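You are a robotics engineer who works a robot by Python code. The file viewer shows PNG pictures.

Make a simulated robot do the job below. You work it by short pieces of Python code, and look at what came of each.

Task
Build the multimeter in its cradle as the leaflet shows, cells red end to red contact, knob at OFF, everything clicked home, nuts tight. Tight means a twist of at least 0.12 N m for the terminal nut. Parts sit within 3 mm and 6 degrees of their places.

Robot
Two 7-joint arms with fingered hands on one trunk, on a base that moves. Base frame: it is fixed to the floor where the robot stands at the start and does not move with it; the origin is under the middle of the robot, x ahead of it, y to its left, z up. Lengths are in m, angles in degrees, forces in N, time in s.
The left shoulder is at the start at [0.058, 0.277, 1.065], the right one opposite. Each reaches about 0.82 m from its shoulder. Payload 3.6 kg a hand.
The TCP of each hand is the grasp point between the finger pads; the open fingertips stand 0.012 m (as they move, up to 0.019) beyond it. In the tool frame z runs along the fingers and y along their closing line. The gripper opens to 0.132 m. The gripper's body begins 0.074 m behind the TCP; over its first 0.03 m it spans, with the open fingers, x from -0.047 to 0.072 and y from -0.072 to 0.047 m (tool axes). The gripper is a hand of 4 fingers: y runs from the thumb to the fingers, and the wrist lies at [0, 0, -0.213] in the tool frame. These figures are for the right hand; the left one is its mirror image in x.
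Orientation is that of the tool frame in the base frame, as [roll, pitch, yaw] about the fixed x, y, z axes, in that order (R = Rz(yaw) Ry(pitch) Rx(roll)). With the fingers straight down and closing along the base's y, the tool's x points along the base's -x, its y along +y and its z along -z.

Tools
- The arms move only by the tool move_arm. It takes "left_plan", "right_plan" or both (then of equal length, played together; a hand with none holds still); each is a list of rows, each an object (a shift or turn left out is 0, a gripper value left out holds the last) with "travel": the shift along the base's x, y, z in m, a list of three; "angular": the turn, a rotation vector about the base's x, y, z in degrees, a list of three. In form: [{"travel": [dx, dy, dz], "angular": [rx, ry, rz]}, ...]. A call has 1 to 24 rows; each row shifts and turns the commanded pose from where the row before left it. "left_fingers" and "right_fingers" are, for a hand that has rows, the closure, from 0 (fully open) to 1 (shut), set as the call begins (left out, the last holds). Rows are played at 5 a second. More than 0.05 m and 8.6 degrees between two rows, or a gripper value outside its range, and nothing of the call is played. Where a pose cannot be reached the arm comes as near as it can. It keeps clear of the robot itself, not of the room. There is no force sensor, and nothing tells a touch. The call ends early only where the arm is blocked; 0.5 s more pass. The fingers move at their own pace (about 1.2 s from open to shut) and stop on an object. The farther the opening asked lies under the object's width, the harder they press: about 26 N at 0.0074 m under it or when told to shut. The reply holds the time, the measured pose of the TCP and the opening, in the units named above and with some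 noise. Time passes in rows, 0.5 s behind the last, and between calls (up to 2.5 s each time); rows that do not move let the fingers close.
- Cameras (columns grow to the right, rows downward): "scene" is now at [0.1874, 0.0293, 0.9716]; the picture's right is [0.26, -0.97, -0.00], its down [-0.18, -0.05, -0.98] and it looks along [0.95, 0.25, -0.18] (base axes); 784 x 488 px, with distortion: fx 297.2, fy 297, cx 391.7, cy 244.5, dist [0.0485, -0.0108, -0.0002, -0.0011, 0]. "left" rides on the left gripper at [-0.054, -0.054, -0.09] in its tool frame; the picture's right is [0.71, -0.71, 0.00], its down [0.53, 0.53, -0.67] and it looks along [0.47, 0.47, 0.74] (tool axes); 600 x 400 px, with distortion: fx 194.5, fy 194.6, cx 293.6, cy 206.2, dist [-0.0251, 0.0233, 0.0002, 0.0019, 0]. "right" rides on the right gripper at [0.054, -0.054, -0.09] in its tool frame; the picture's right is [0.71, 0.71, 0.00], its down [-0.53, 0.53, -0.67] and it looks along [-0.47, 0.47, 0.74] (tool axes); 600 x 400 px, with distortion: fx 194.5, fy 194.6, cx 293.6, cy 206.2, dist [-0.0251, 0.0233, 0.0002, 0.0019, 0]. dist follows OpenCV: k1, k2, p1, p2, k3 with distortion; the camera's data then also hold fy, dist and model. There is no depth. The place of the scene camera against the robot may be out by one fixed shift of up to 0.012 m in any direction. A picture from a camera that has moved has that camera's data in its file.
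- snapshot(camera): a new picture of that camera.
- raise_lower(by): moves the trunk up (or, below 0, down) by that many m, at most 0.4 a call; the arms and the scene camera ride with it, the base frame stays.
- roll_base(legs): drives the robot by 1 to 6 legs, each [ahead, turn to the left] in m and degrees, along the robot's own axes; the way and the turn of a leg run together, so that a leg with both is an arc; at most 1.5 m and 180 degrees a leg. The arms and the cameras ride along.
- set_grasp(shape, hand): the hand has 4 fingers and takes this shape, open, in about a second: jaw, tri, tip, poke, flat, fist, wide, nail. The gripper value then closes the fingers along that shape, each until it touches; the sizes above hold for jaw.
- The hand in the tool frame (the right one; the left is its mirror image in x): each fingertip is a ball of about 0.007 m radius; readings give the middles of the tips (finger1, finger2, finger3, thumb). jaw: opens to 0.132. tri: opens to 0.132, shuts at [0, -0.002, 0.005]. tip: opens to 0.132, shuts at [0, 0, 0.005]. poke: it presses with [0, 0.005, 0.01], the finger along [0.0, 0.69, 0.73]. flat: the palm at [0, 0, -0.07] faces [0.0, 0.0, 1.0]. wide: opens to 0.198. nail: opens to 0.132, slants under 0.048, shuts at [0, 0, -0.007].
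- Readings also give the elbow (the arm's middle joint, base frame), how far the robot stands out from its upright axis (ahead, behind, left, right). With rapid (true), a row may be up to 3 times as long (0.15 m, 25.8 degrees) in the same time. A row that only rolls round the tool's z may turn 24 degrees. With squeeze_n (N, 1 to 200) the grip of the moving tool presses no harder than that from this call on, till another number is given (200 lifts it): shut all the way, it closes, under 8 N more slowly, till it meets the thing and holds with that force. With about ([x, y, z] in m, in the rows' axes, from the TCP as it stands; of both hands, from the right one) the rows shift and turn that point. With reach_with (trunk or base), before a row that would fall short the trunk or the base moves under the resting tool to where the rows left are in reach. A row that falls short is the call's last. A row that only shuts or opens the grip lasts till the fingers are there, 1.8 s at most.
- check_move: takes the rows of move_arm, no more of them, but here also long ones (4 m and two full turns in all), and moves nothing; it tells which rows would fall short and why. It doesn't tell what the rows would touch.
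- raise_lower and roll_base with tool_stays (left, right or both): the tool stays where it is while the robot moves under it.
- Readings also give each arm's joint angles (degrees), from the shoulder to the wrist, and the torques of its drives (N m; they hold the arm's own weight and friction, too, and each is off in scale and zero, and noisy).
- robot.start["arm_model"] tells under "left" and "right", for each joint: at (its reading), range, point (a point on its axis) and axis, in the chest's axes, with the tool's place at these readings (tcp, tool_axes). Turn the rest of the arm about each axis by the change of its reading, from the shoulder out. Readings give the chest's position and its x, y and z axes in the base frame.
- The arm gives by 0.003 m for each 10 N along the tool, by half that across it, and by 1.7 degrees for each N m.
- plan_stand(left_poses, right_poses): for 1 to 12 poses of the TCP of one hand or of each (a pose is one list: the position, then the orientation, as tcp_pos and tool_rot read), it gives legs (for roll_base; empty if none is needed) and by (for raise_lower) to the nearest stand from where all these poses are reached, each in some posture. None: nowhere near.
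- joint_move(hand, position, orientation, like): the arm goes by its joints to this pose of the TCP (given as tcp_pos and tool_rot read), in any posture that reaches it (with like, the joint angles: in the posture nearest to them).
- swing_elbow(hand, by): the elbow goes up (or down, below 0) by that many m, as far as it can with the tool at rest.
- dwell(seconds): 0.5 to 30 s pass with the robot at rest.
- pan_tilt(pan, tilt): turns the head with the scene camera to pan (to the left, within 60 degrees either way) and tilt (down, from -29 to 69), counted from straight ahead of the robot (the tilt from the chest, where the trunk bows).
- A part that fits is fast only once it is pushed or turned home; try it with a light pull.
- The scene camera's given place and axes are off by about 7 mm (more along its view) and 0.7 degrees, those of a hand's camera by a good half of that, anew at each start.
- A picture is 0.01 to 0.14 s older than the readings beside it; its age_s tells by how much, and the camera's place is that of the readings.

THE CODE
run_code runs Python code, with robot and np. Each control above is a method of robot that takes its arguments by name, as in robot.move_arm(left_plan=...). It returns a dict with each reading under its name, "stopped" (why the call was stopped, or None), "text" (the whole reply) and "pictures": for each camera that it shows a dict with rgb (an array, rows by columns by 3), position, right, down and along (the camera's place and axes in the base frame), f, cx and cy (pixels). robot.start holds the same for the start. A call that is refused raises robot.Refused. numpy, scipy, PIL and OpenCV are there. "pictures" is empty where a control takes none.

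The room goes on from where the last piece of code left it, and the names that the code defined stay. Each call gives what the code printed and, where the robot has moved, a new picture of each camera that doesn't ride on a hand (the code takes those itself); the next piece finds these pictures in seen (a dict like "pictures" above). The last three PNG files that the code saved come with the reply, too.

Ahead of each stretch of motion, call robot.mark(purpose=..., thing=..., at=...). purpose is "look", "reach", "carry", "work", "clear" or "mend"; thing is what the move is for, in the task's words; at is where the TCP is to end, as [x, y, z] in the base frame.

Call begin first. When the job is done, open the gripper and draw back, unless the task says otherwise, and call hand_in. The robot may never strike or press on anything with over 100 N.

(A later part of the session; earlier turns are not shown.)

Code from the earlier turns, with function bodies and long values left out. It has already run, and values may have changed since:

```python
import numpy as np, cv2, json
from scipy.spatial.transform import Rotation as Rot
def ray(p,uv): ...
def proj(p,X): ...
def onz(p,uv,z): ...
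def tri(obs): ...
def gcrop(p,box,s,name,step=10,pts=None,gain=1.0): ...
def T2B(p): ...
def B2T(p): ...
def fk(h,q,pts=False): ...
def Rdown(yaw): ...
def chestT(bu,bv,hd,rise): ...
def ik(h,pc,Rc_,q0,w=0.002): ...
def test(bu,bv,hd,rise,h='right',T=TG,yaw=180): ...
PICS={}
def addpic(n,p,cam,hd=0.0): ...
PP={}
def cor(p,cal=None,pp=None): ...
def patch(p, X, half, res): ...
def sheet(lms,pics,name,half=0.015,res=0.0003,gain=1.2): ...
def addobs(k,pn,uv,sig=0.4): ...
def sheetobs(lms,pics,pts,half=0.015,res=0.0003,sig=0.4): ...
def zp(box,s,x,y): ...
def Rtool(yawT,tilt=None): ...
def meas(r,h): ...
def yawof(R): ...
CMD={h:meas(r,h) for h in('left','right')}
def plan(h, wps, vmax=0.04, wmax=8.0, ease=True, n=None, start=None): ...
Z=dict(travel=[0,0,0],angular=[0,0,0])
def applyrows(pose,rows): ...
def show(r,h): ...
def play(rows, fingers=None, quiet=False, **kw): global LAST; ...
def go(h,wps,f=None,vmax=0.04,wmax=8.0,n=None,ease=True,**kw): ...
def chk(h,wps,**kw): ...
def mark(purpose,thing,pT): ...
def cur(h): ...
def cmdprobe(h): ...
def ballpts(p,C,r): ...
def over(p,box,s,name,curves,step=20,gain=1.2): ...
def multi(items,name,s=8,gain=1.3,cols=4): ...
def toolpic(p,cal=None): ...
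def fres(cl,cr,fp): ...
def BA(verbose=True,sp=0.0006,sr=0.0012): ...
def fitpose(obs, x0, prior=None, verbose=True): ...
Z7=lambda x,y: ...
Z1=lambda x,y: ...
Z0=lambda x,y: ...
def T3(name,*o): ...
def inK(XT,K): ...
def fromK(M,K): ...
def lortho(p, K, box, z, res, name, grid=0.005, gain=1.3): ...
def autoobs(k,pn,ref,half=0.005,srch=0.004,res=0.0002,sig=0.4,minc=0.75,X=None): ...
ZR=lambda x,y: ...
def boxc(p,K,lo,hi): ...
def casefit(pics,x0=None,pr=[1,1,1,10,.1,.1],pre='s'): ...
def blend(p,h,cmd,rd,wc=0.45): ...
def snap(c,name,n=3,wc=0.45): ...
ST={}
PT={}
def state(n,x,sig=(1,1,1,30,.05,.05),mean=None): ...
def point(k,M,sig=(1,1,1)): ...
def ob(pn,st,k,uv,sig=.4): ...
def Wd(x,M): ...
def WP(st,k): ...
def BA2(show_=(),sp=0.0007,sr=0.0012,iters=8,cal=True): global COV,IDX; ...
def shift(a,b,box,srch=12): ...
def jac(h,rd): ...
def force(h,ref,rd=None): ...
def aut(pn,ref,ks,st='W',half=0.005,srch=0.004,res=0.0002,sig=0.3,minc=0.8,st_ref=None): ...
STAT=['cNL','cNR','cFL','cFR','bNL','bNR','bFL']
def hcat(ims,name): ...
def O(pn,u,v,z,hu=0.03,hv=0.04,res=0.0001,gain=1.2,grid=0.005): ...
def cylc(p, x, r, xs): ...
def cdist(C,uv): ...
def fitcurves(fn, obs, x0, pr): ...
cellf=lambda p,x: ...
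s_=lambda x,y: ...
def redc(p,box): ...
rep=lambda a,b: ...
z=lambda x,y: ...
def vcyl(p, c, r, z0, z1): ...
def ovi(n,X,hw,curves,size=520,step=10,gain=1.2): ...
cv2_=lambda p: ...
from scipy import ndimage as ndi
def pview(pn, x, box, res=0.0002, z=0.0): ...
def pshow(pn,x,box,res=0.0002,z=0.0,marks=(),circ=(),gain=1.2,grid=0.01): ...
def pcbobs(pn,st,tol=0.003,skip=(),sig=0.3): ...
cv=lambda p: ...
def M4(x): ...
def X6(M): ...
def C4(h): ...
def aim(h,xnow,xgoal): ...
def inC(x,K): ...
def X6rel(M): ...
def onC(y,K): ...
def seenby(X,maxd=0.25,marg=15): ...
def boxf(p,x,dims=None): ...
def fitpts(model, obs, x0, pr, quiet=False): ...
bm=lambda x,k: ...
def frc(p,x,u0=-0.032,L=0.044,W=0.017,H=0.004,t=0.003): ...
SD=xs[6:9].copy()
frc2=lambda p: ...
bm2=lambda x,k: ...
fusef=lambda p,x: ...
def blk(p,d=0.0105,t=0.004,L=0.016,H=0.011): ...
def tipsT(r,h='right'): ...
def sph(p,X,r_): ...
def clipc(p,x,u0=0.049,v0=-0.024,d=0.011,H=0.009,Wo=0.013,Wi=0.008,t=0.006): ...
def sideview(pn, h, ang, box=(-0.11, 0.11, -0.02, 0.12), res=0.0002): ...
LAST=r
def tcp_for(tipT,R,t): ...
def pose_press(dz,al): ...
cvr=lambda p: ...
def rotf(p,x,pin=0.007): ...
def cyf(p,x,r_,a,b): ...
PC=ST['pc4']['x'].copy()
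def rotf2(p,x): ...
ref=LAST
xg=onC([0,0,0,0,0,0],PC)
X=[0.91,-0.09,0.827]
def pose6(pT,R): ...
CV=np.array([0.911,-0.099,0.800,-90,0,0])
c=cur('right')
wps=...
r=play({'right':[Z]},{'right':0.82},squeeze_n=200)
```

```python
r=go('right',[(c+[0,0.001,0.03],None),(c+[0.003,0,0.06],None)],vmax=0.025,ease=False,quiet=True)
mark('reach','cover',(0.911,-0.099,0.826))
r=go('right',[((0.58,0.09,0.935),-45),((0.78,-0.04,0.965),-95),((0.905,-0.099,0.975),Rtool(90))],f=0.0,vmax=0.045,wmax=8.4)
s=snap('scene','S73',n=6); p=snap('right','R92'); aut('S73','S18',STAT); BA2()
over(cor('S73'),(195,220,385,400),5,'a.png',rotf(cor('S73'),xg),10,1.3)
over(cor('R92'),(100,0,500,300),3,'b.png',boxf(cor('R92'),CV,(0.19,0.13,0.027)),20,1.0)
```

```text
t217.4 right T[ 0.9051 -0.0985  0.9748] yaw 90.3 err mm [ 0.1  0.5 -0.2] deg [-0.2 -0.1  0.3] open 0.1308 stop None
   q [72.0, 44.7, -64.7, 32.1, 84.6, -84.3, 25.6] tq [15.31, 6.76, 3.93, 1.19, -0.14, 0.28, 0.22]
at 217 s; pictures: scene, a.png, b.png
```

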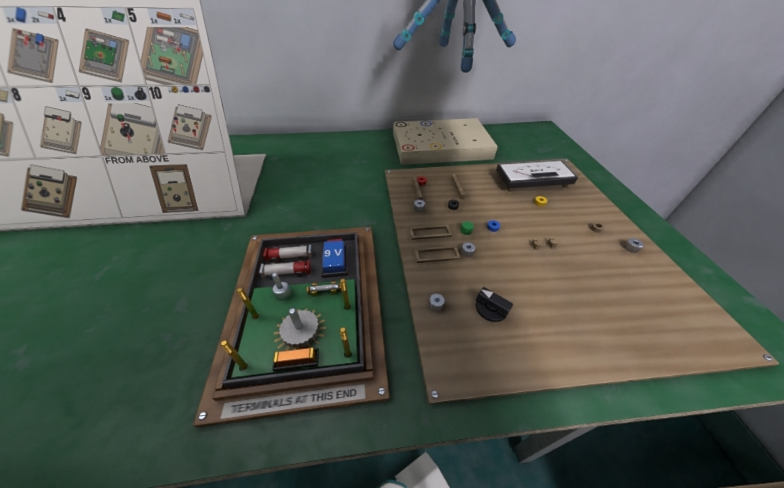

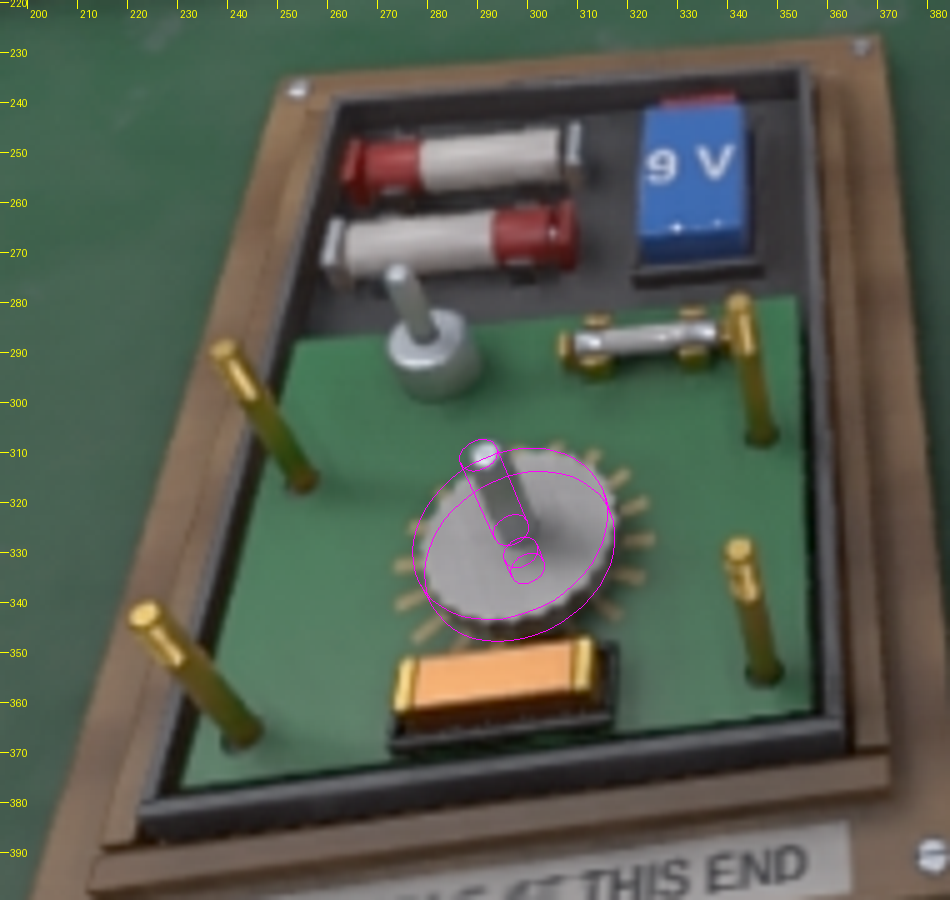

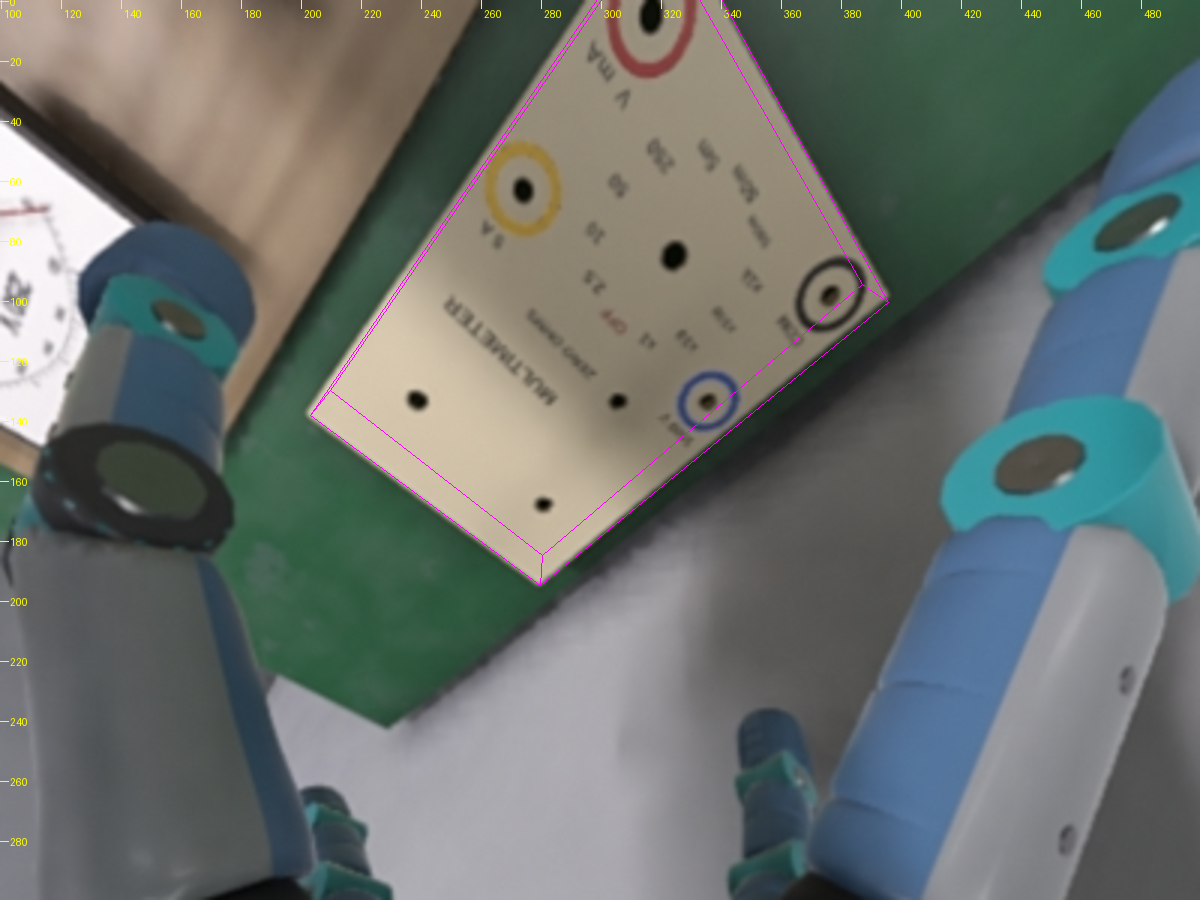

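```python
r0=LAST
r=robot.raise_lower(by=-0.1); LAST=r; print(r['stopped'],r['chest position'],r['chest axes'])
for h in('left','right'): print(h,B2T(np.array(r[h+'_tcp_pos']))-cur(h),r[h+'_tool_rot'],r0[h+'_tool_rot'])
```

```text
None [0.164, 0.0733, 1.1442] [[0.8214, 0.5696, -0.03], [-0.5698, 0.8218, -0.0001], [0.0246, 0.0172, 0.9995]]
left [-0.0003 -0.0002 -0.0989] [179.9, 0.0, -4.6] [179.9, 0.0, -4.6]
right [-0.0003  0.0012 -0.0989] [-180.0, 0.2, 99.7] [179.9, 0.2, 99.6]
at 219 s; pictures: scene
```

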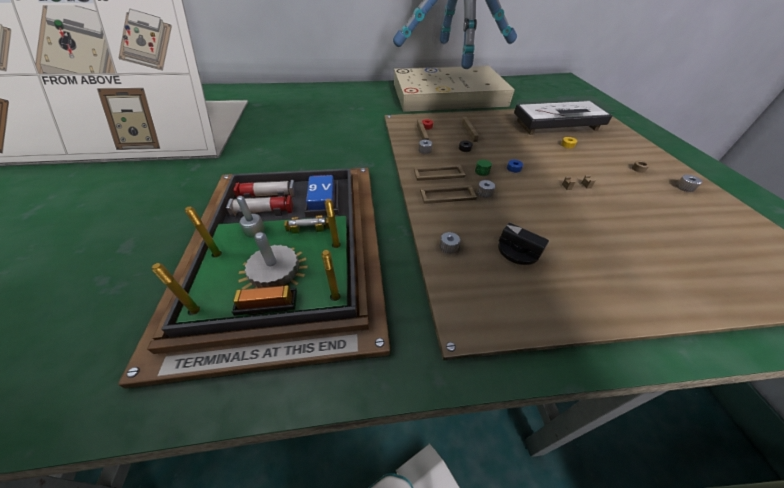

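```python
for h in('left','right'):
    CMD[h]=(CMD[h][0]-[0,0,0.1],CMD[h][1]); e=cmdprobe(h); print(h,e.round(1).tolist())
s=snap('scene','S74',n=8); p=snap('right','R93'); print(aut('S74','S18',STAT,minc=.7)); print(aut('S74','S18',['p+1','A','B','C','D'],'ks9',st_ref='ks3',half=.004,minc=.7)); BA2(['S74'])
c74=cor('S74'); FZ=onC([0.0487,-0.0238,0.0063,90,0,0],PC)
over(c74,(185,165,355,320),6,'a.png',rotf(c74,xg)[:8]+fusef(c74,FZ)+boxf(c74,onC([-0.032,0,0,90,0,0],PC),SD)[1:2],10,1.3)
gcrop(s,(185,165,355,320),6,'b.png',10,gain=1.3)
over(cor('R93'),(100,0,500,300),3,'c.png',boxf(cor('R93'),CV,(0.19,0.13,0.027)),20,1.0)
```

```text
left [[-0.4, -0.3, -0.2], [-0.3, -0.2, -0.5], [-1.0, 0.3, -0.7], [-0.2, -0.2, -0.7]]
right [[-0.9, 1.1, -0.2], [-0.6, 1.8, 0.4], [0.9, 0.8, -0.1], [-0.1, 0.3, -0.7]]
{'cNL': [-0.3, 0.3], 'cNR': [-0.2, 0.0], 'cFL': [-0.3, 0.1], 'cFR': [-0.1, -0.0], 'bNL': [-0.1, 0.1], 'bFL': [0.0, -0.1]}
{'A': [-0.2, -0.0], 'C': [-0.1, -0.0], 'D': [-0.1, 0.1]}
S74 W rms 0.14
S74 ks9 {'A': [-0.0, -0.1], 'C': [-0.1, 0.0], 'D': [0.1, 0.0]}
   pp [-0.01 -0.01 -0.  ] [ 0.2 -0.  -0.2]
at 219 s; pictures: scene, a.png, b.png, c.png
```

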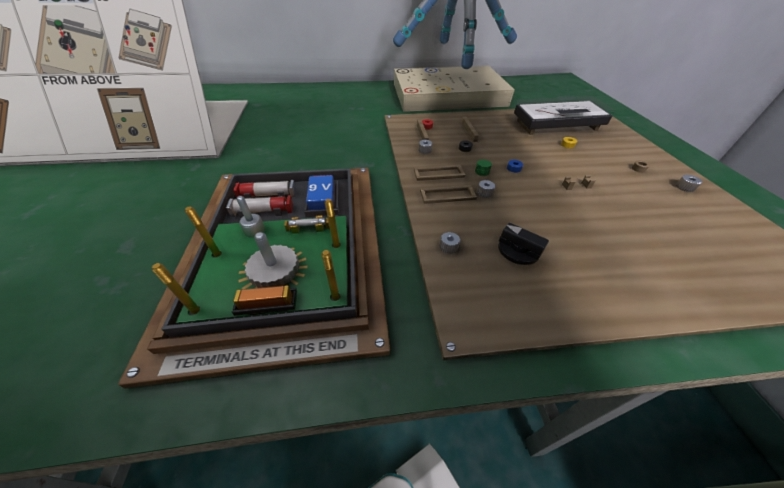

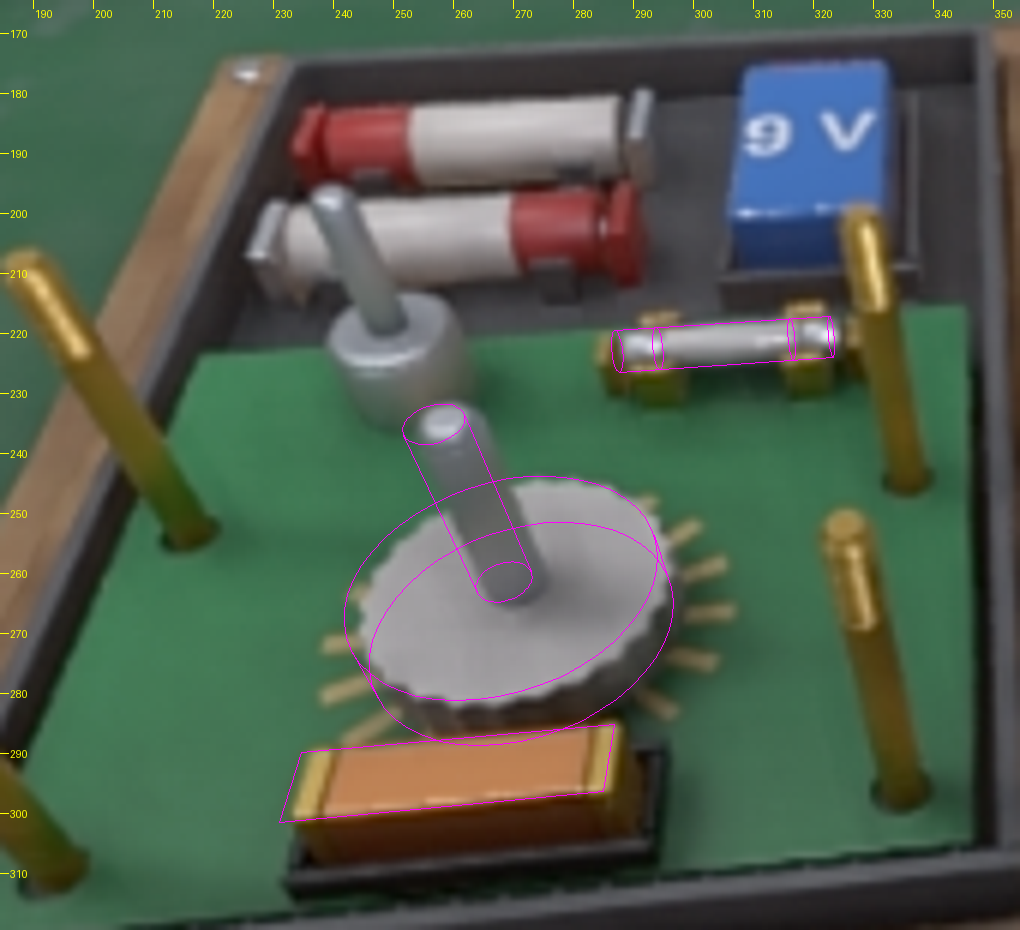

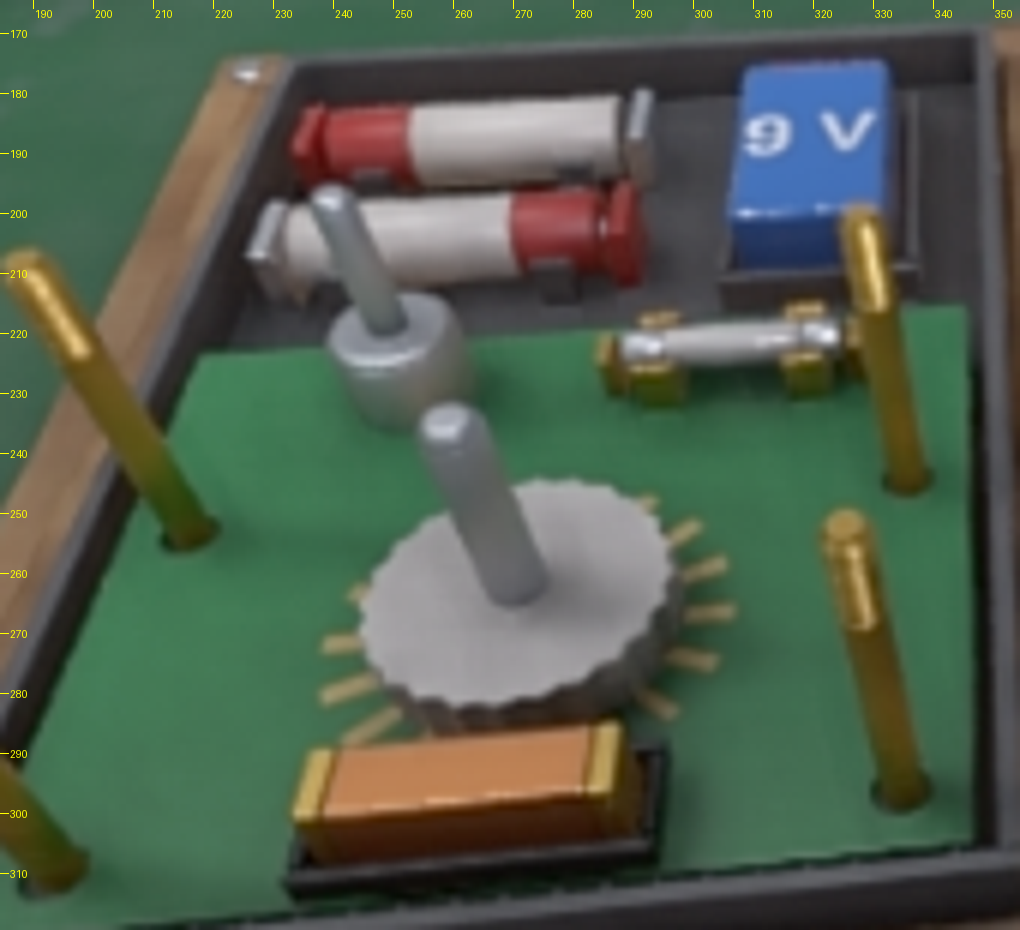

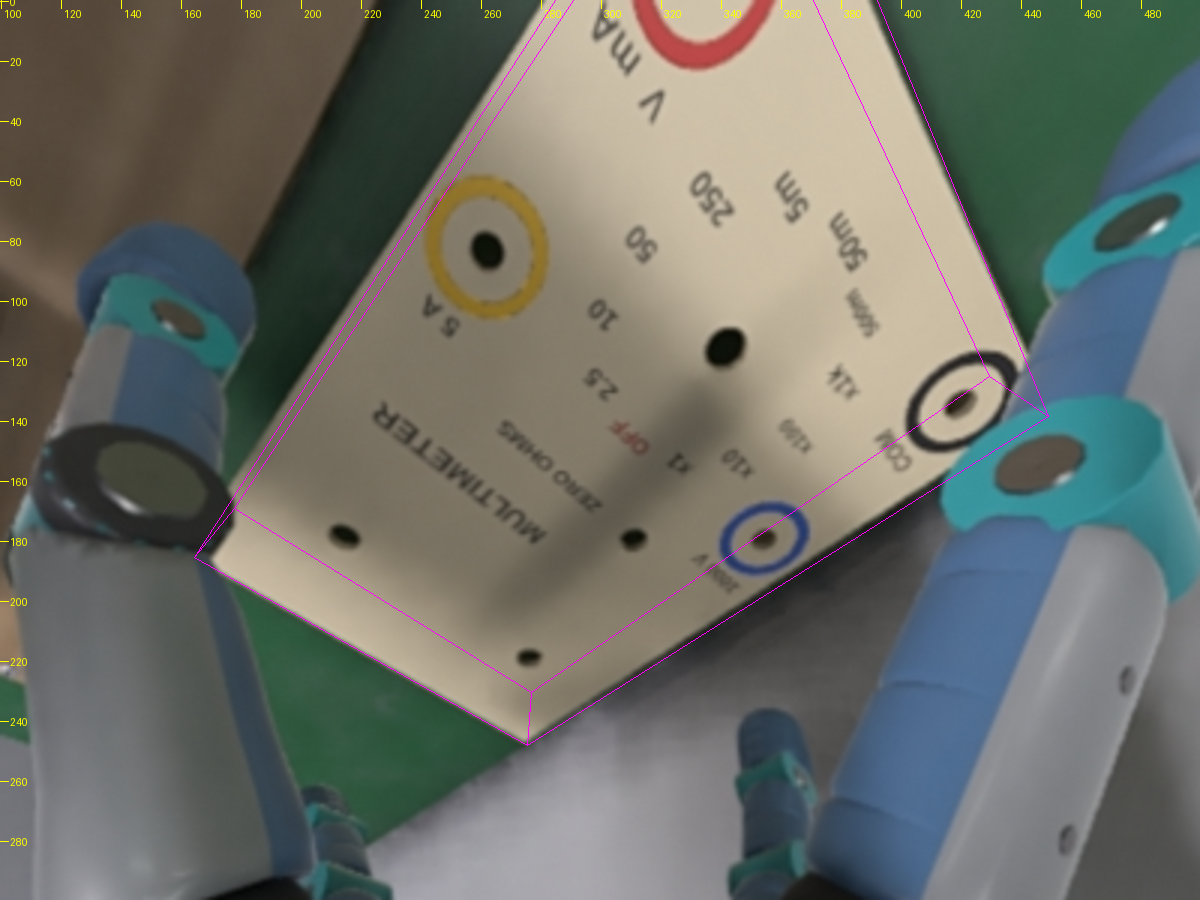

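```python
CH={'cA':(-.081,-.05),'cB':(-.026,-.05),'cC':(-.081,.05),'cD':(-.026,.05),'c0':(-.049,0),'cP':(0,.024),'cM1':(.06,-.035),'cM2':(.06,.035)}
CH={'v'+k[1:]:m for k,m in CH.items()}
for k,m in CH.items(): point(k,[*m,0],(.0001,.0001,.00001) if k[1] in 'ABCD0' else (.004,.004,.00001))
def covobs(pn,st,tol=0.004,skip=(),sig=0.3):
    x=ST[st]['x']; out={}
    for k in CH:
        if k in skip: continue
        m=PT[k]['x']; img,M=pview(pn,x,(m[0]-.009,m[0]+.009,m[1]-.009,m[1]+.009),0.0001); g=cv2.GaussianBlur(img.astype(np.float32).sum(2),(0,0),2)
        if (g==0).any(): continue
        bg=np.percentile(g,70); c=g[50:130,50:130].min()
        if c>0.75*bg: continue
        lab,n=ndi.label(g<(bg+c)/2); i,j=np.unravel_index(g[50:130,50:130].argmin(),(80,80)); mk=ndi.binary_fill_holes(lab==lab[i+50,j+50]); P=M[mk]
        ev=np.sqrt(np.linalg.eigvalsh(np.cov(P[:,:2].T)))*2000; cc=P.mean(0)
        if ev[1]<5.8 and ev[0]>2 and ev[1]/ev[0]<1.6 and np.linalg.norm(cc-m)<tol: ob(pn,st,k,proj(cor(pn),Wd(x,cc)),sig); out[k]=((cc-m)[:2]*1000).round(1).tolist()+[round(ev.mean()*2,1)]
    return out
state('ct',[0.911,-0.099,0.827,-90,0,0],(.005,.005,.002,2,.1,.1))
pshow('R93',ST['ct']['x'],(-.1,.1,-.075,.075),0.0002,circ=[(*m,.004) for m in CH.values()]).save('a.png')
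for n in ['R92','R93','S73','S68']: print(n,covobs(n,'ct',sig=.3 if n[0]=='R' else .4))
BA2(['ct','R92','R93','S73','vP','vM1','vM2'])
pshow('R93',ST['ct']['x'],(-.1,.1,-.075,.075),0.0002,circ=[(*PT[k]['x'][:2],.004) for k in CH]).save('a.png')
```

```text
R92 {'vB': [1.1, -2.2, np.float64(6.3)], 'vC': [0.1, -2.4, np.float64(6.1)], 'vD': [0.4, -2.0, np.float64(6.2)], 'v0': [0.6, -2.4, np.float64(8.5)], 'vP': [0.4, -2.1, np.float64(6.1)], 'vM1': [-1.8, -1.7, np.float64(7.6)], 'vM2': [-2.1, -1.7, np.float64(6.9)]}
R93 {'vB': [0.3, -2.9, np.float64(6.6)], 'vC': [-0.1, -3.4, np.float64(6.1)], 'vD': [-0.3, -2.9, np.float64(6.3)], 'v0': [0.2, -3.2, np.float64(8.6)], 'vP': [-0.0, -3.1, np.float64(6.8)], 'vM1': [-3.1, -2.5, np.float64(7.9)]}
S73 {'v0': [0.3, 1.0, np.float64(8.6)], 'vP': [-0.2, 1.4, np.float64(7.3)], 'vM1': [-1.6, 1.4, np.float64(7.6)]}
S68 {'vA': [0.3, 0.1, np.float64(5.8)], 'vB': [0.7, 0.8, np.float64(5.9)], 'vC': [0.9, 0.9, np.float64(5.2)], 'v0': [0.5, 0.6, np.float64(7.6)], 'vP': [0.8, 2.0, np.float64(8.1)], 'vM1': [-1.5, 1.5, np.float64(8.4)], 'vM2': [-2.2, 1.9, np.float64(7.8)]}
state ct [ 0.9088 -0.0991  0.8278] [-89.64   0.    -0.01] +- [0.4 0.3 0.5] [0.13 0.1  0.09]
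R92 ct {'vB': [-0.0, -0.1], 'vC': [-0.0, 0.1], 'vD': [0.1, -0.0], 'v0': [0.0, 0.1], 'vP': [-0.1, 0.0], 'vM1': [0.0, -0.1], 'vM2': [0.0, 0.0]}
   pp [ 0.03  0.   -0.01] [-0.   0.3 -0. ]
R93 ct {'vB': [-0.1, 0.0], 'vC': [0.1, 0.0], 'vD': [-0.1, -0.0], 'v0': [0.2, -0.0], 'vP': [0.1, -0.0], 'vM1': [-0.1, 0.2]}
   pp [-0.01 -0.03  0.02] [0.5 0.  0.8]
S73 W rms 0.15
S73 ct {'v0': [0.2, 0.2], 'vP': [0.4, 0.2], 'vM1': [-0.1, 0.1]}
   pp [-0.    0.04 -0.01] [ 0.3  0.2 -0.1]
point vP [-0.0001  0.0238  0.    ] +- [0.2 0.3 0. ]
point vM1 [ 0.0568 -0.035  -0.    ] +- [0.3 0.3 0. ]
point vM2 [0.0571 0.0348 0.    ] +- [0.5 0.5 0. ]
at 219 s; pictures: a.png
```

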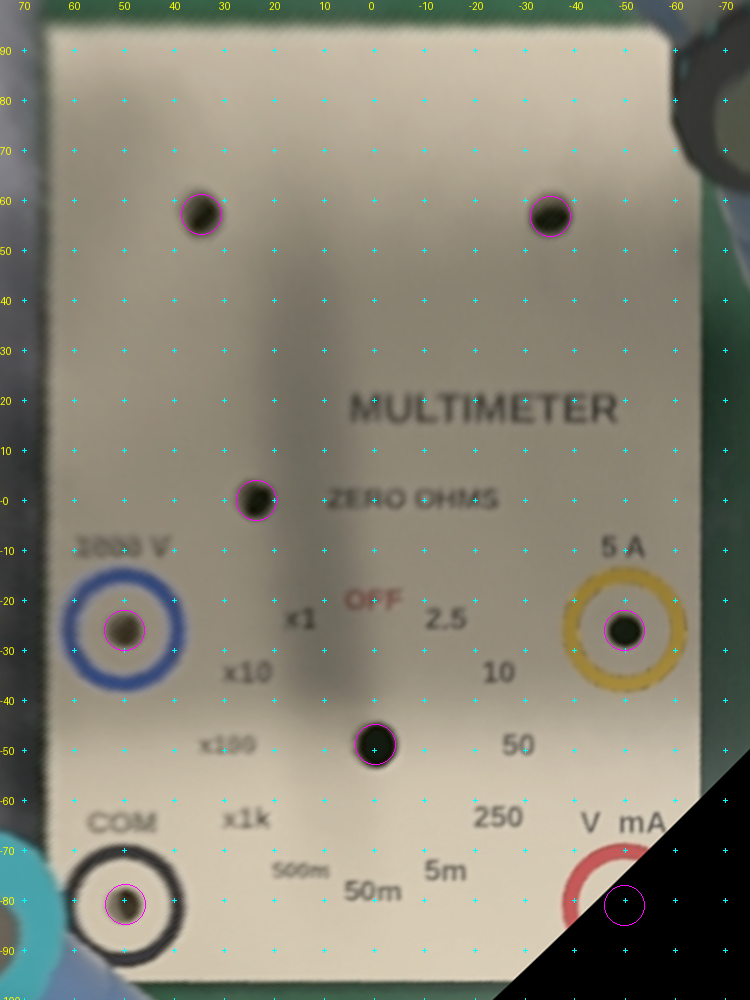

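```python
CMD['right']=(CMD['right'][0]+[-0.0002,0.001,0],CMD['right'][1])
ref=LAST; CV=ST['ct']['x'].copy()
wps=[((CV[0]-0.0002,CV[1]-0.0005,0.85),Rtool(90.1)),((CV[0]-0.0002,CV[1]-0.0005,0.8435),None)]
chk('right',wps+[((CV[0]-0.0002,CV[1]-0.0005,0.8285),None)])
r=go('right',wps,vmax=0.009); tp=tipsT(r); print(tp)
p=snap('right','R94'); s=snap('scene','S75'); aut('S75','S74',STAT); print(covobs('R94','ct')); BA2(['R94','ct'])
P,Rr=PICS['R94']['tcp']; print('tcp seen',B2T(P+PP['R94'][3:]))
over(cor('R94'),(60,0,540,330),2.5,'a.png',boxf(cor('R94'),CV-[0,0,.027,0,0,0],(0.19,0.13,0.027))[1:2]+[sph(cor('R94'),X,.007) for X in tp],20,1.0)
```

```text
every row is in reach
right fingertips at the last pose, as now bent (base frame): [[0.897, 0.143, 0.837], [0.985, 0.061, 0.823], [0.929, -0.045, 0.837], [0.841, 0.036, 0.823]]
t221.0 right T[ 0.9088 -0.0998  0.8431] yaw 90.4 err mm [ 0.2 -0.2 -0.4] deg [-0.2 -0.   0.3] open 0.1308 stop None
   q [65.4, 37.6, -30.8, 28.2, 53.2, -89.2, 20.5] tq [14.24, 7.7, 3.3, 3.74, -0.09, 0.18, 0.28]
[[ 0.9083 -0.0038  0.8514]
 [ 0.982  -0.0997  0.8375]
 [ 0.9088 -0.1943  0.8515]
 [ 0.8357 -0.0999  0.8384]]
{'vB': [-0.0, -0.3, np.float64(6.6)], 'vD': [0.1, -0.1, np.float64(6.5)], 'v0': [0.2, -0.4, np.float64(8.9)], 'vP': [-0.1, -0.6, np.float64(6.4)], 'vM1': [-0.1, -0.6, np.float64(7.8)], 'vM2': [0.1, -0.5, np.float64(7.6)]}
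R94 ct {'vB': [-0.1, 0.0], 'vD': [-0.1, -0.2], 'v0': [0.1, -0.1], 'vP': [0.0, 0.2], 'vM1': [0.1, 0.1], 'vM2': [0.0, -0.0]}
   pp [-0.   -0.    0.03] [0.2 0.  0.1]
state ct [ 0.9087 -0.0991  0.8279] [-89.65   0.01  -0.02] +- [0.4 0.3 0.5] [0.11 0.09 0.09]
tcp seen [ 0.9086 -0.0994  0.8433]
at 221 s; pictures: scene, a.png
```

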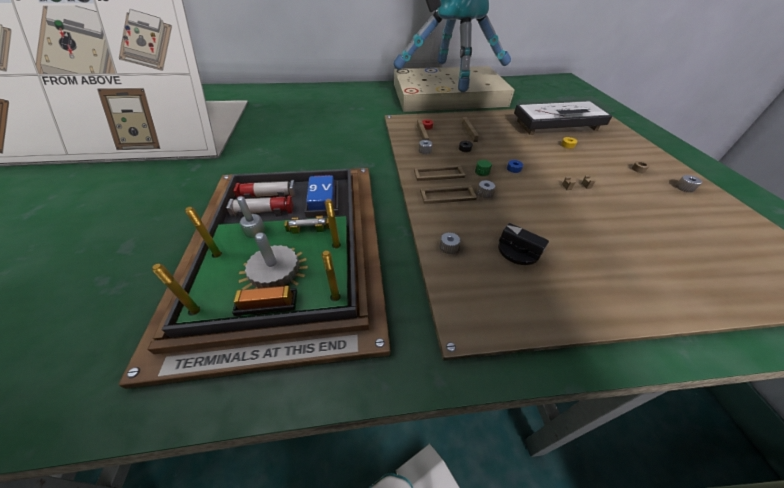

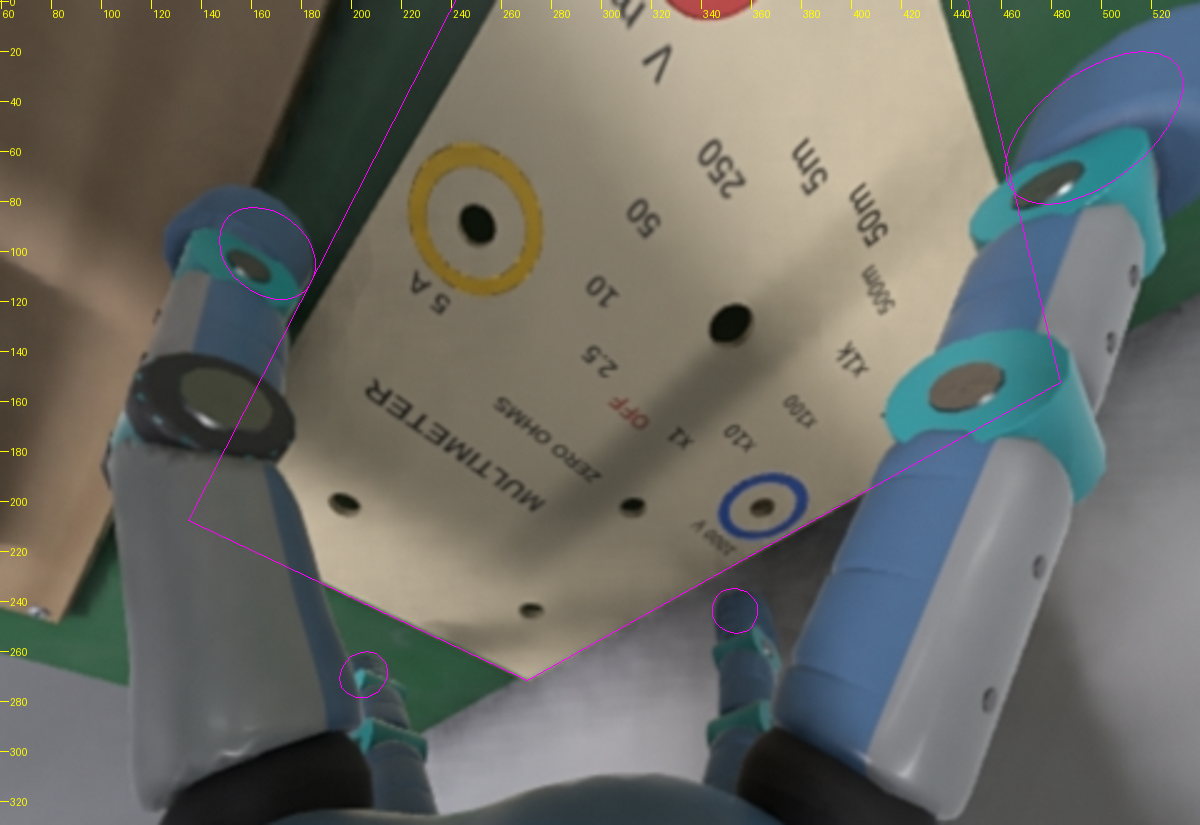

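```python
r=go('right',[((CV[0]-0.0001,CV[1]-0.0003,0.8287),None)],vmax=0.005); force('right',ref); print(r['right_fingertips'])
ft=np.array(r['right_fingertips'])
if abs(ft[1,2]-0.005)<0.002 and abs(ft[3,2]-0.005)<0.002 and B2T(r['right_tcp_pos'])[2]<0.8305:
    r=play({'right':[Z]},{'right':0.11},squeeze_n=200); print(r['right_fingertips'])
p=snap('right','R95'); s=snap('scene','S76')
hcat([pshow('R95',CV,(-.1,.1,-.085,.085),0.00025,circ=[(*PT[k]['x'][:2],.004) for k in CH]),gcrop(s,(385,0,525,125),6,'tmp.jpg',20)],'a.png')
```

```text
t222.5 right T[ 0.9086 -0.0975  0.8266] yaw 90.4 err mm [-0.2  1.9 -2.1] deg [-0.3  0.1  0.3] open 0.1308 stop None
   q [66.3, 35.6, -31.1, 22.9, 52.7, -86.2, 18.4] tq [14.46, 7.87, 3.25, 3.23, -0.04, 0.16, 0.24]
   force by hand N [-0.4 -0.3  1. ] Nm [ 0.03  0.   -0.04]
[[0.096, 0.0001, -0.0086], [-0.0004, 0.0732, 0.0056], [-0.0945, -0.0007, -0.0081], [0.0004, -0.0731, 0.0047]]
t223.6 right T[ 0.9096 -0.0973  0.8297] yaw 90.4 err mm [0.9 2.1 1. ] deg [-0.3  0.1  0.3] open 0.1241 stop None
   q [66.4, 35.6, -31.1, 22.9, 52.7, -86.3, 18.3] tq [15.01, 6.92, 2.87, 3.03, -0.14, 0.24, 0.25]
[[0.0917, -0.0004, -0.0047], [-0.0003, 0.0682, 0.0062], [-0.0908, 0.0003, -0.0042], [0.0004, -0.0683, 0.0062]]
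at 224 s; pictures: scene, a.png
```

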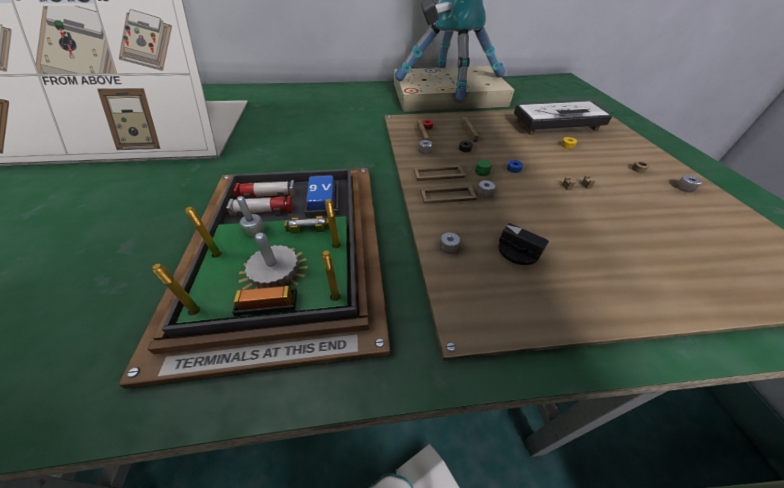

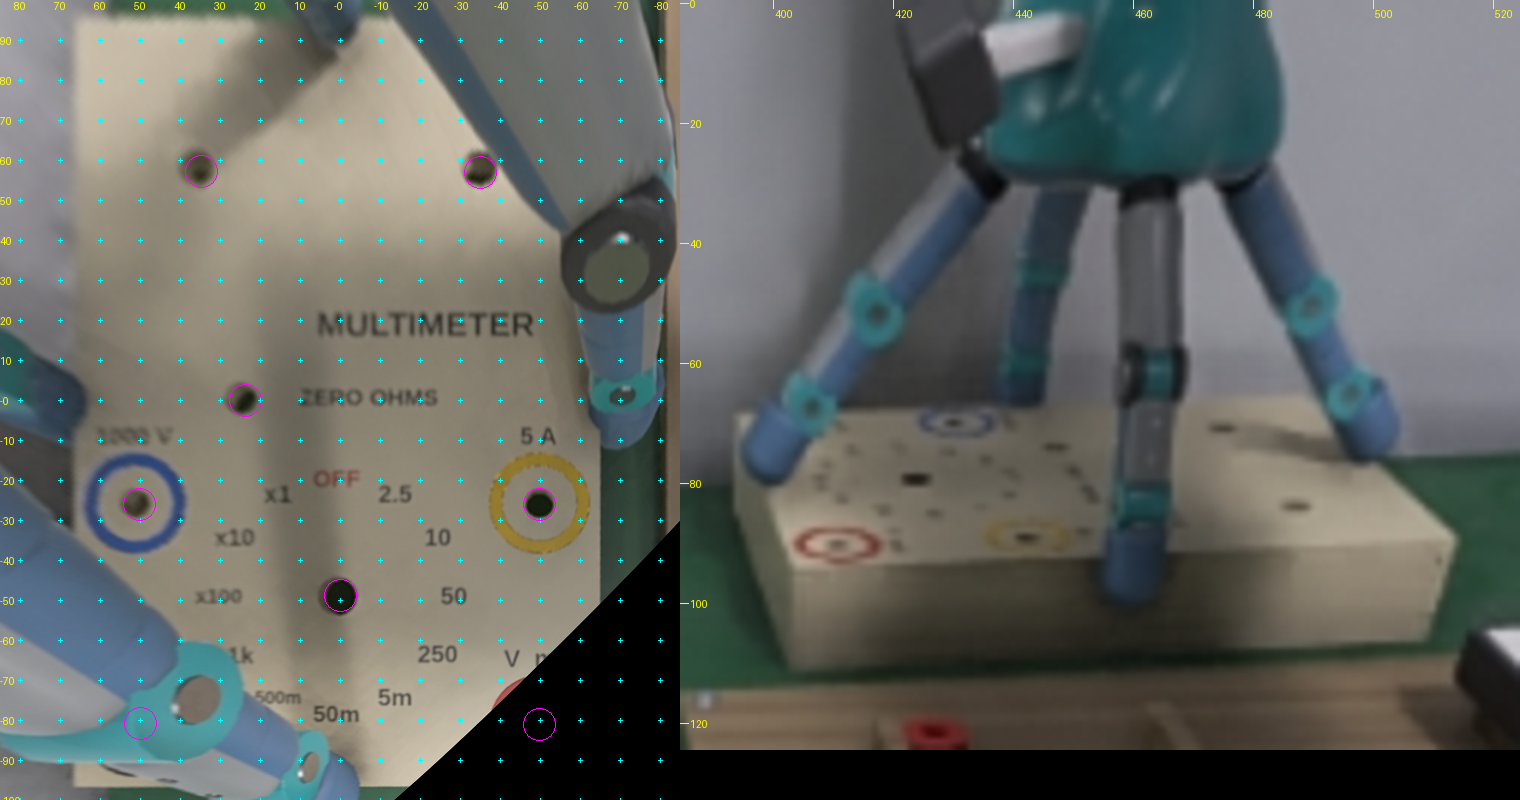

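```python
mark('carry','cover',(0.538,0.152,0.852))
c=cur('right')
r=go('right',[(c+[-0.003,0,0.025],None)],vmax=0.007); print(r['right_fingertips'])
p=snap('right','R96'); s=snap('scene','S77'); aut('S77','S74',STAT)
state('ch',CV+[-0.003,0,0.025,0,0,0],(.005,.005,.005,3,4,4))
print(covobs('R96','ch'),covobs('S77','ch',sig=.4)); BA2(['ch','R96'])
hcat([pshow('R96',ST['ch']['x'],(-.1,.1,-.085,.085),0.00025,circ=[(*PT[k]['x'][:2],.004) for k in CH]),gcrop(s,(385,0,525,125),6,'tmp.jpg',20)],'a.png')
```

```text
t225.2 right T[ 0.9063 -0.0987  0.8544] yaw 90.4 err mm [0.5 0.7 0.7] deg [-0.3  0.1  0.3] open 0.1232 stop None
   q [64.3, 38.9, -30.0, 32.7, 53.2, -91.6, 22.4] tq [14.82, 8.58, 4.15, 3.67, -0.03, 0.15, 0.27]
[[0.0901, -0.0002, -0.0045], [0.0002, 0.0684, 0.0057], [-0.0887, 0.0002, -0.0028], [0.0001, -0.0676, 0.0049]]
{'vB': [0.3, -0.1, np.float64(6.6)], 'vD': [0.5, -0.1, np.float64(6.3)], 'v0': [0.7, -0.8, np.float64(8.4)], 'vP': [0.0, -0.4, np.float64(6.2)], 'vM1': [0.6, -0.3, np.float64(7.7)], 'vM2': [0.3, 0.0, np.float64(7.9)]} {'vA': [0.2, -2.5, np.float64(6.3)], 'vB': [-0.1, -2.1, np.float64(6.7)], 'vM1': [-0.9, -2.2, np.float64(8.8)], 'vM2': [-0.6, -0.5, np.float64(9.7)]}
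state ch [ 0.9059 -0.0995  0.8527] [-89.56   0.26  -0.3 ] +- [0.5 0.4 0.5] [0.14 0.23 0.19]
R96 ch {'vB': [-0.3, -0.0], 'vD': [-0.1, -0.3], 'v0': [0.4, 0.1], 'vP': [-0.2, 0.2], 'vM1': [0.3, -0.1], 'vM2': [-0.1, 0.1]}
   pp [0.01 0.   0.01] [0.2 0.1 0.2]
at 225 s; pictures: scene, a.png
```

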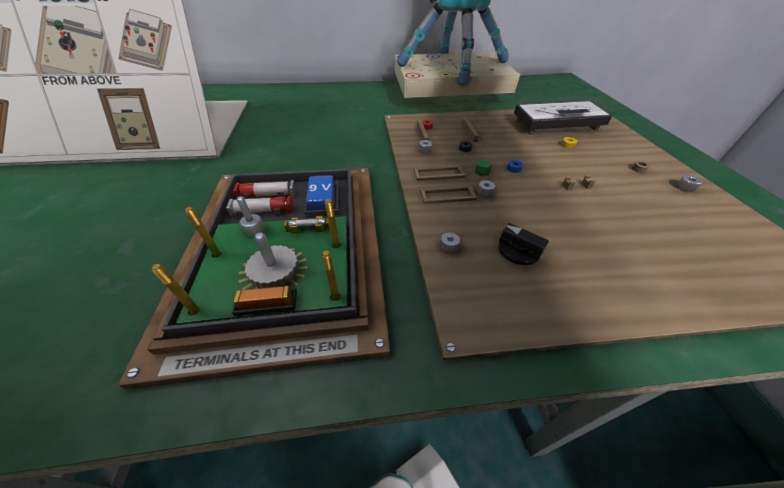

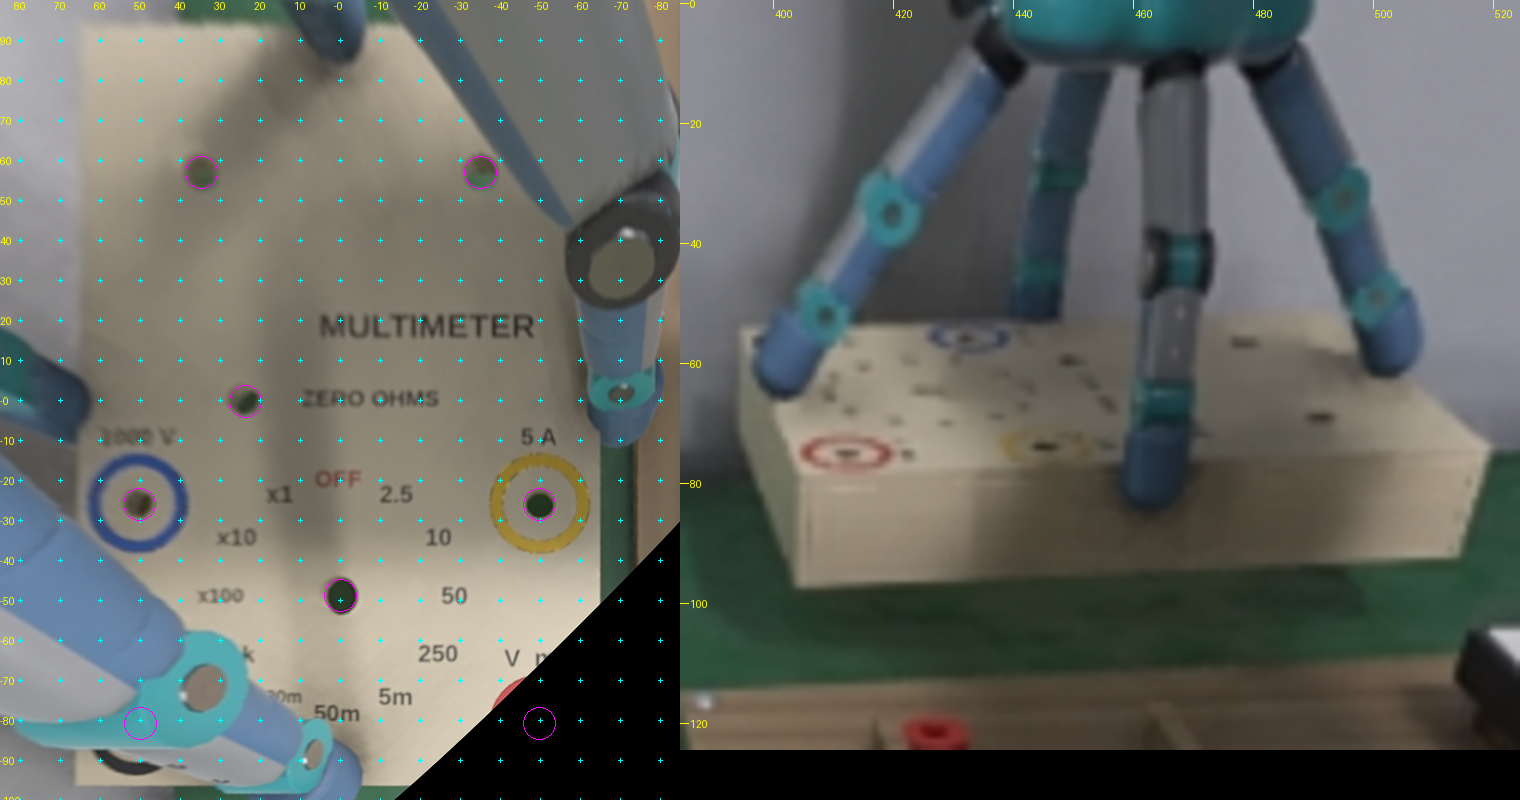

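```python
chk('right',[((0.85,-0.05,0.92),20),((0.54,0.152,0.915),Rtool(180.6)),((0.54,0.152,0.85),None)])
chk('right',[((0.85,-0.05,0.92),20),((0.54,0.152,0.915),Rtool(180.6)),((0.75,-0.228,0.88),None),((0.75,-0.228,0.83),None),((0.595,0.152,0.89),None)])
for y in (115,160,205,250):
    chk('right',[((0.85,-0.05,0.92),20),((0.54,0.152,0.915),Rtool(180.6)),((0.50,-0.066,0.88),Rtool(y)),((0.50,-0.066,0.825),None),((0.50,-0.066,0.89),None),((0.489,0.152,0.9),-25)])
chk('right',[((0.85,-0.05,0.92),20),((0.54,0.152,0.915),Rtool(180.6)),((0.578,-0.294,0.87),None),((0.578,-0.294,0.82),None),((0.513,-0.005,0.88),None),((0.513,-0.005,0.82),None),((0.457,0.102,0.90),None),((0.457,0.102,0.86),None),((0.457,0.202,0.90),None),((0.457,0.202,0.86),None)])
```

```text
every row is in reach
right fingertips at the last pose, as now bent (base frame): [[0.42, 0.222, 0.853], [0.496, 0.305, 0.844], [0.596, 0.253, 0.853], [0.52, 0.171, 0.845]]
every row is in reach
right fingertips at the last pose, as now bent (base frame): [[0.474, 0.231, 0.893], [0.55, 0.314, 0.884], [0.65, 0.262, 0.893], [0.575, 0.18, 0.885]]
right hand would fall short: row 3, 4, 5 (row 3: joint 4, 6 at its end (1 is at the shoulder); short by 0.023 m and 6.0 degrees; another posture of the arm reaches the last pose; with reach_with the robot looks for a place from which the rows are in reach)
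right fingertips at the last pose, as now bent (base frame): [[0.443, 0.318, 0.903], [0.526, 0.241, 0.894], [0.473, 0.142, 0.903], [0.391, 0.218, 0.895]]
right hand would fall short: row 3, 4, 5 (row 3: joint 4, 6 at its end (1 is at the shoulder); short by 0.023 m and 2.0 degrees; another posture of the arm reaches the last pose; with reach_with the robot looks for a place from which the rows are in reach)
right fingertips at the last pose, as now bent (base frame): [[0.385, 0.282, 0.903], [0.498, 0.286, 0.894], [0.531, 0.178, 0.903], [0.419, 0.174, 0.895]]
right hand would fall short: row 3, 4, 5 (row 3: joint 4, 6 at its end (1 is at the shoulder); short by 0.023 m and 2.0 degrees; another posture of the arm reaches the last pose; with reach_with the robot looks for a place from which the rows are in reach)
right fingertips at the last pose, as now bent (base frame): [[0.369, 0.214, 0.903], [0.447, 0.297, 0.894], [0.546, 0.244, 0.903], [0.469, 0.162, 0.895]]
right hand would fall short: row 3, 4, 5 (row 3: joint 4, 6 at its end (1 is at the shoulder); short by 0.023 m and 7.0 degrees; another posture of the arm reaches the last pose; with reach_with the robot looks for a place from which the rows are in reach)
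right fingertips at the last pose, as now bent (base frame): [[0.406, 0.156, 0.903], [0.402, 0.269, 0.894], [0.51, 0.302, 0.903], [0.513, 0.19, 0.895]]
every row is in reach
right fingertips at the last pose, as now bent (base frame): [[0.33, 0.258, 0.863], [0.406, 0.341, 0.854], [0.506, 0.289, 0.863], [0.43, 0.207, 0.855]]
at 225 s; pictures: scene
```

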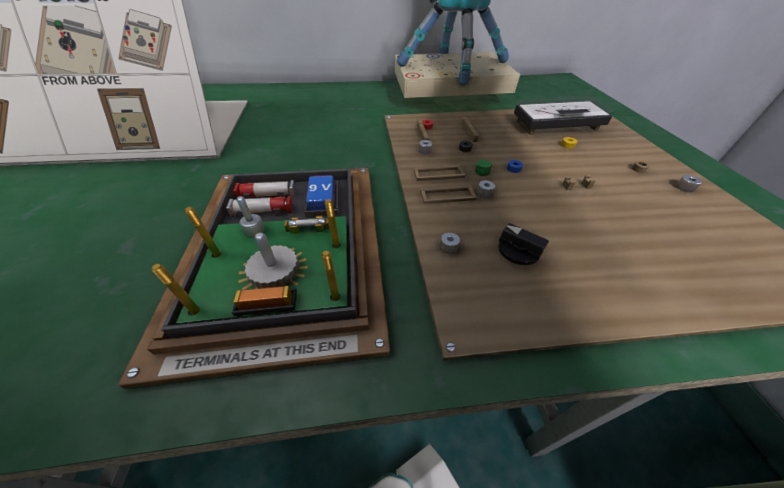

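```python
KP=ST['ks9']['x'].copy(); rel=np.linalg.inv(C4('right'))@M4(ST['ch']['x'])
g=onC([0,0,0.0604+0.016,0,0,0],KP); pT,R=aim('right',ST['ch']['x'],g); print(g,pT,yawof(R))
wps=[((0.865,-0.07,0.895),5),((0.62,0.115,0.925),75),(pT+[0.001,-0.001,0.028],R),(pT,None)]
r=go('right',wps,vmax=0.032,wmax=7); print(r['right_fingertips'])
p=snap('right','R97'); s=snap('scene','S78'); print(aut('S78','S74',STAT))
x0=X6(C4('right')@rel); state('ch2',x0,(.005,.005,.005,3,4,4))
print(covobs('R97','ch2'),covobs('S78','ch2'))
hcat([pshow(n,x0,(-.1,.1,-.085,.085),0.00025,circ=[(*PT[k]['x'][:2],.004) for k in CH]) for n in['R97','S78']],'a.png')
gcrop(s,(90,100,410,390),3.4,'b.png',20,gain=1.2)
```

```text
[ 0.5386  0.152   0.8869  0.5375 -0.0212  0.049 ] [0.5384 0.1518 0.8879] -179.8088447719374
t229.3 right T[0.5379 0.1536 0.8875] yaw -179.6 err mm [-0.5  1.8 -0.4] deg [-0.12 -0.15  0.21] open 0.1233 stop None
   q [70.3, 29.0, -64.5, 106.1, 75.4, -97.9, 21.7] tq [12.0, 3.46, 6.96, 2.03, -0.06, 0.24, 0.2]
[[0.0901, -0.0002, -0.0045], [0.0005, 0.0685, 0.0059], [-0.0877, -0.0002, -0.0032], [0.0001, -0.0676, 0.0049]]
{'cNL': [-0.2, -0.1], 'cNR': [-0.3, -0.1], 'cFR': [-0.7, -0.3], 'bNL': [-0.1, 0.1], 'bFL': [-0.3, -0.2]}
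{'vB': [0.0, 1.1, np.float64(6.9)], 'vD': [-0.0, 0.6, np.float64(6.2)], 'v0': [0.1, 1.1, np.float64(9.2)], 'vP': [0.1, 1.4, np.float64(7.3)], 'vM1': [-1.2, 1.0, np.float64(7.6)], 'vM2': [-0.6, 0.5, np.float64(7.9)]} {'vA': [1.5, 1.3, np.float64(6.8)], 'vB': [1.3, 1.1, np.float64(6.6)], 'vC': [1.1, 1.1, np.float64(6.7)], 'vD': [0.6, 0.8, np.float64(6.7)], 'vM1': [-0.2, 1.3, np.float64(8.1)], 'vM2': [-0.4, 0.9, np.float64(7.7)]}
at 229 s; pictures: scene, a.png, b.png
```

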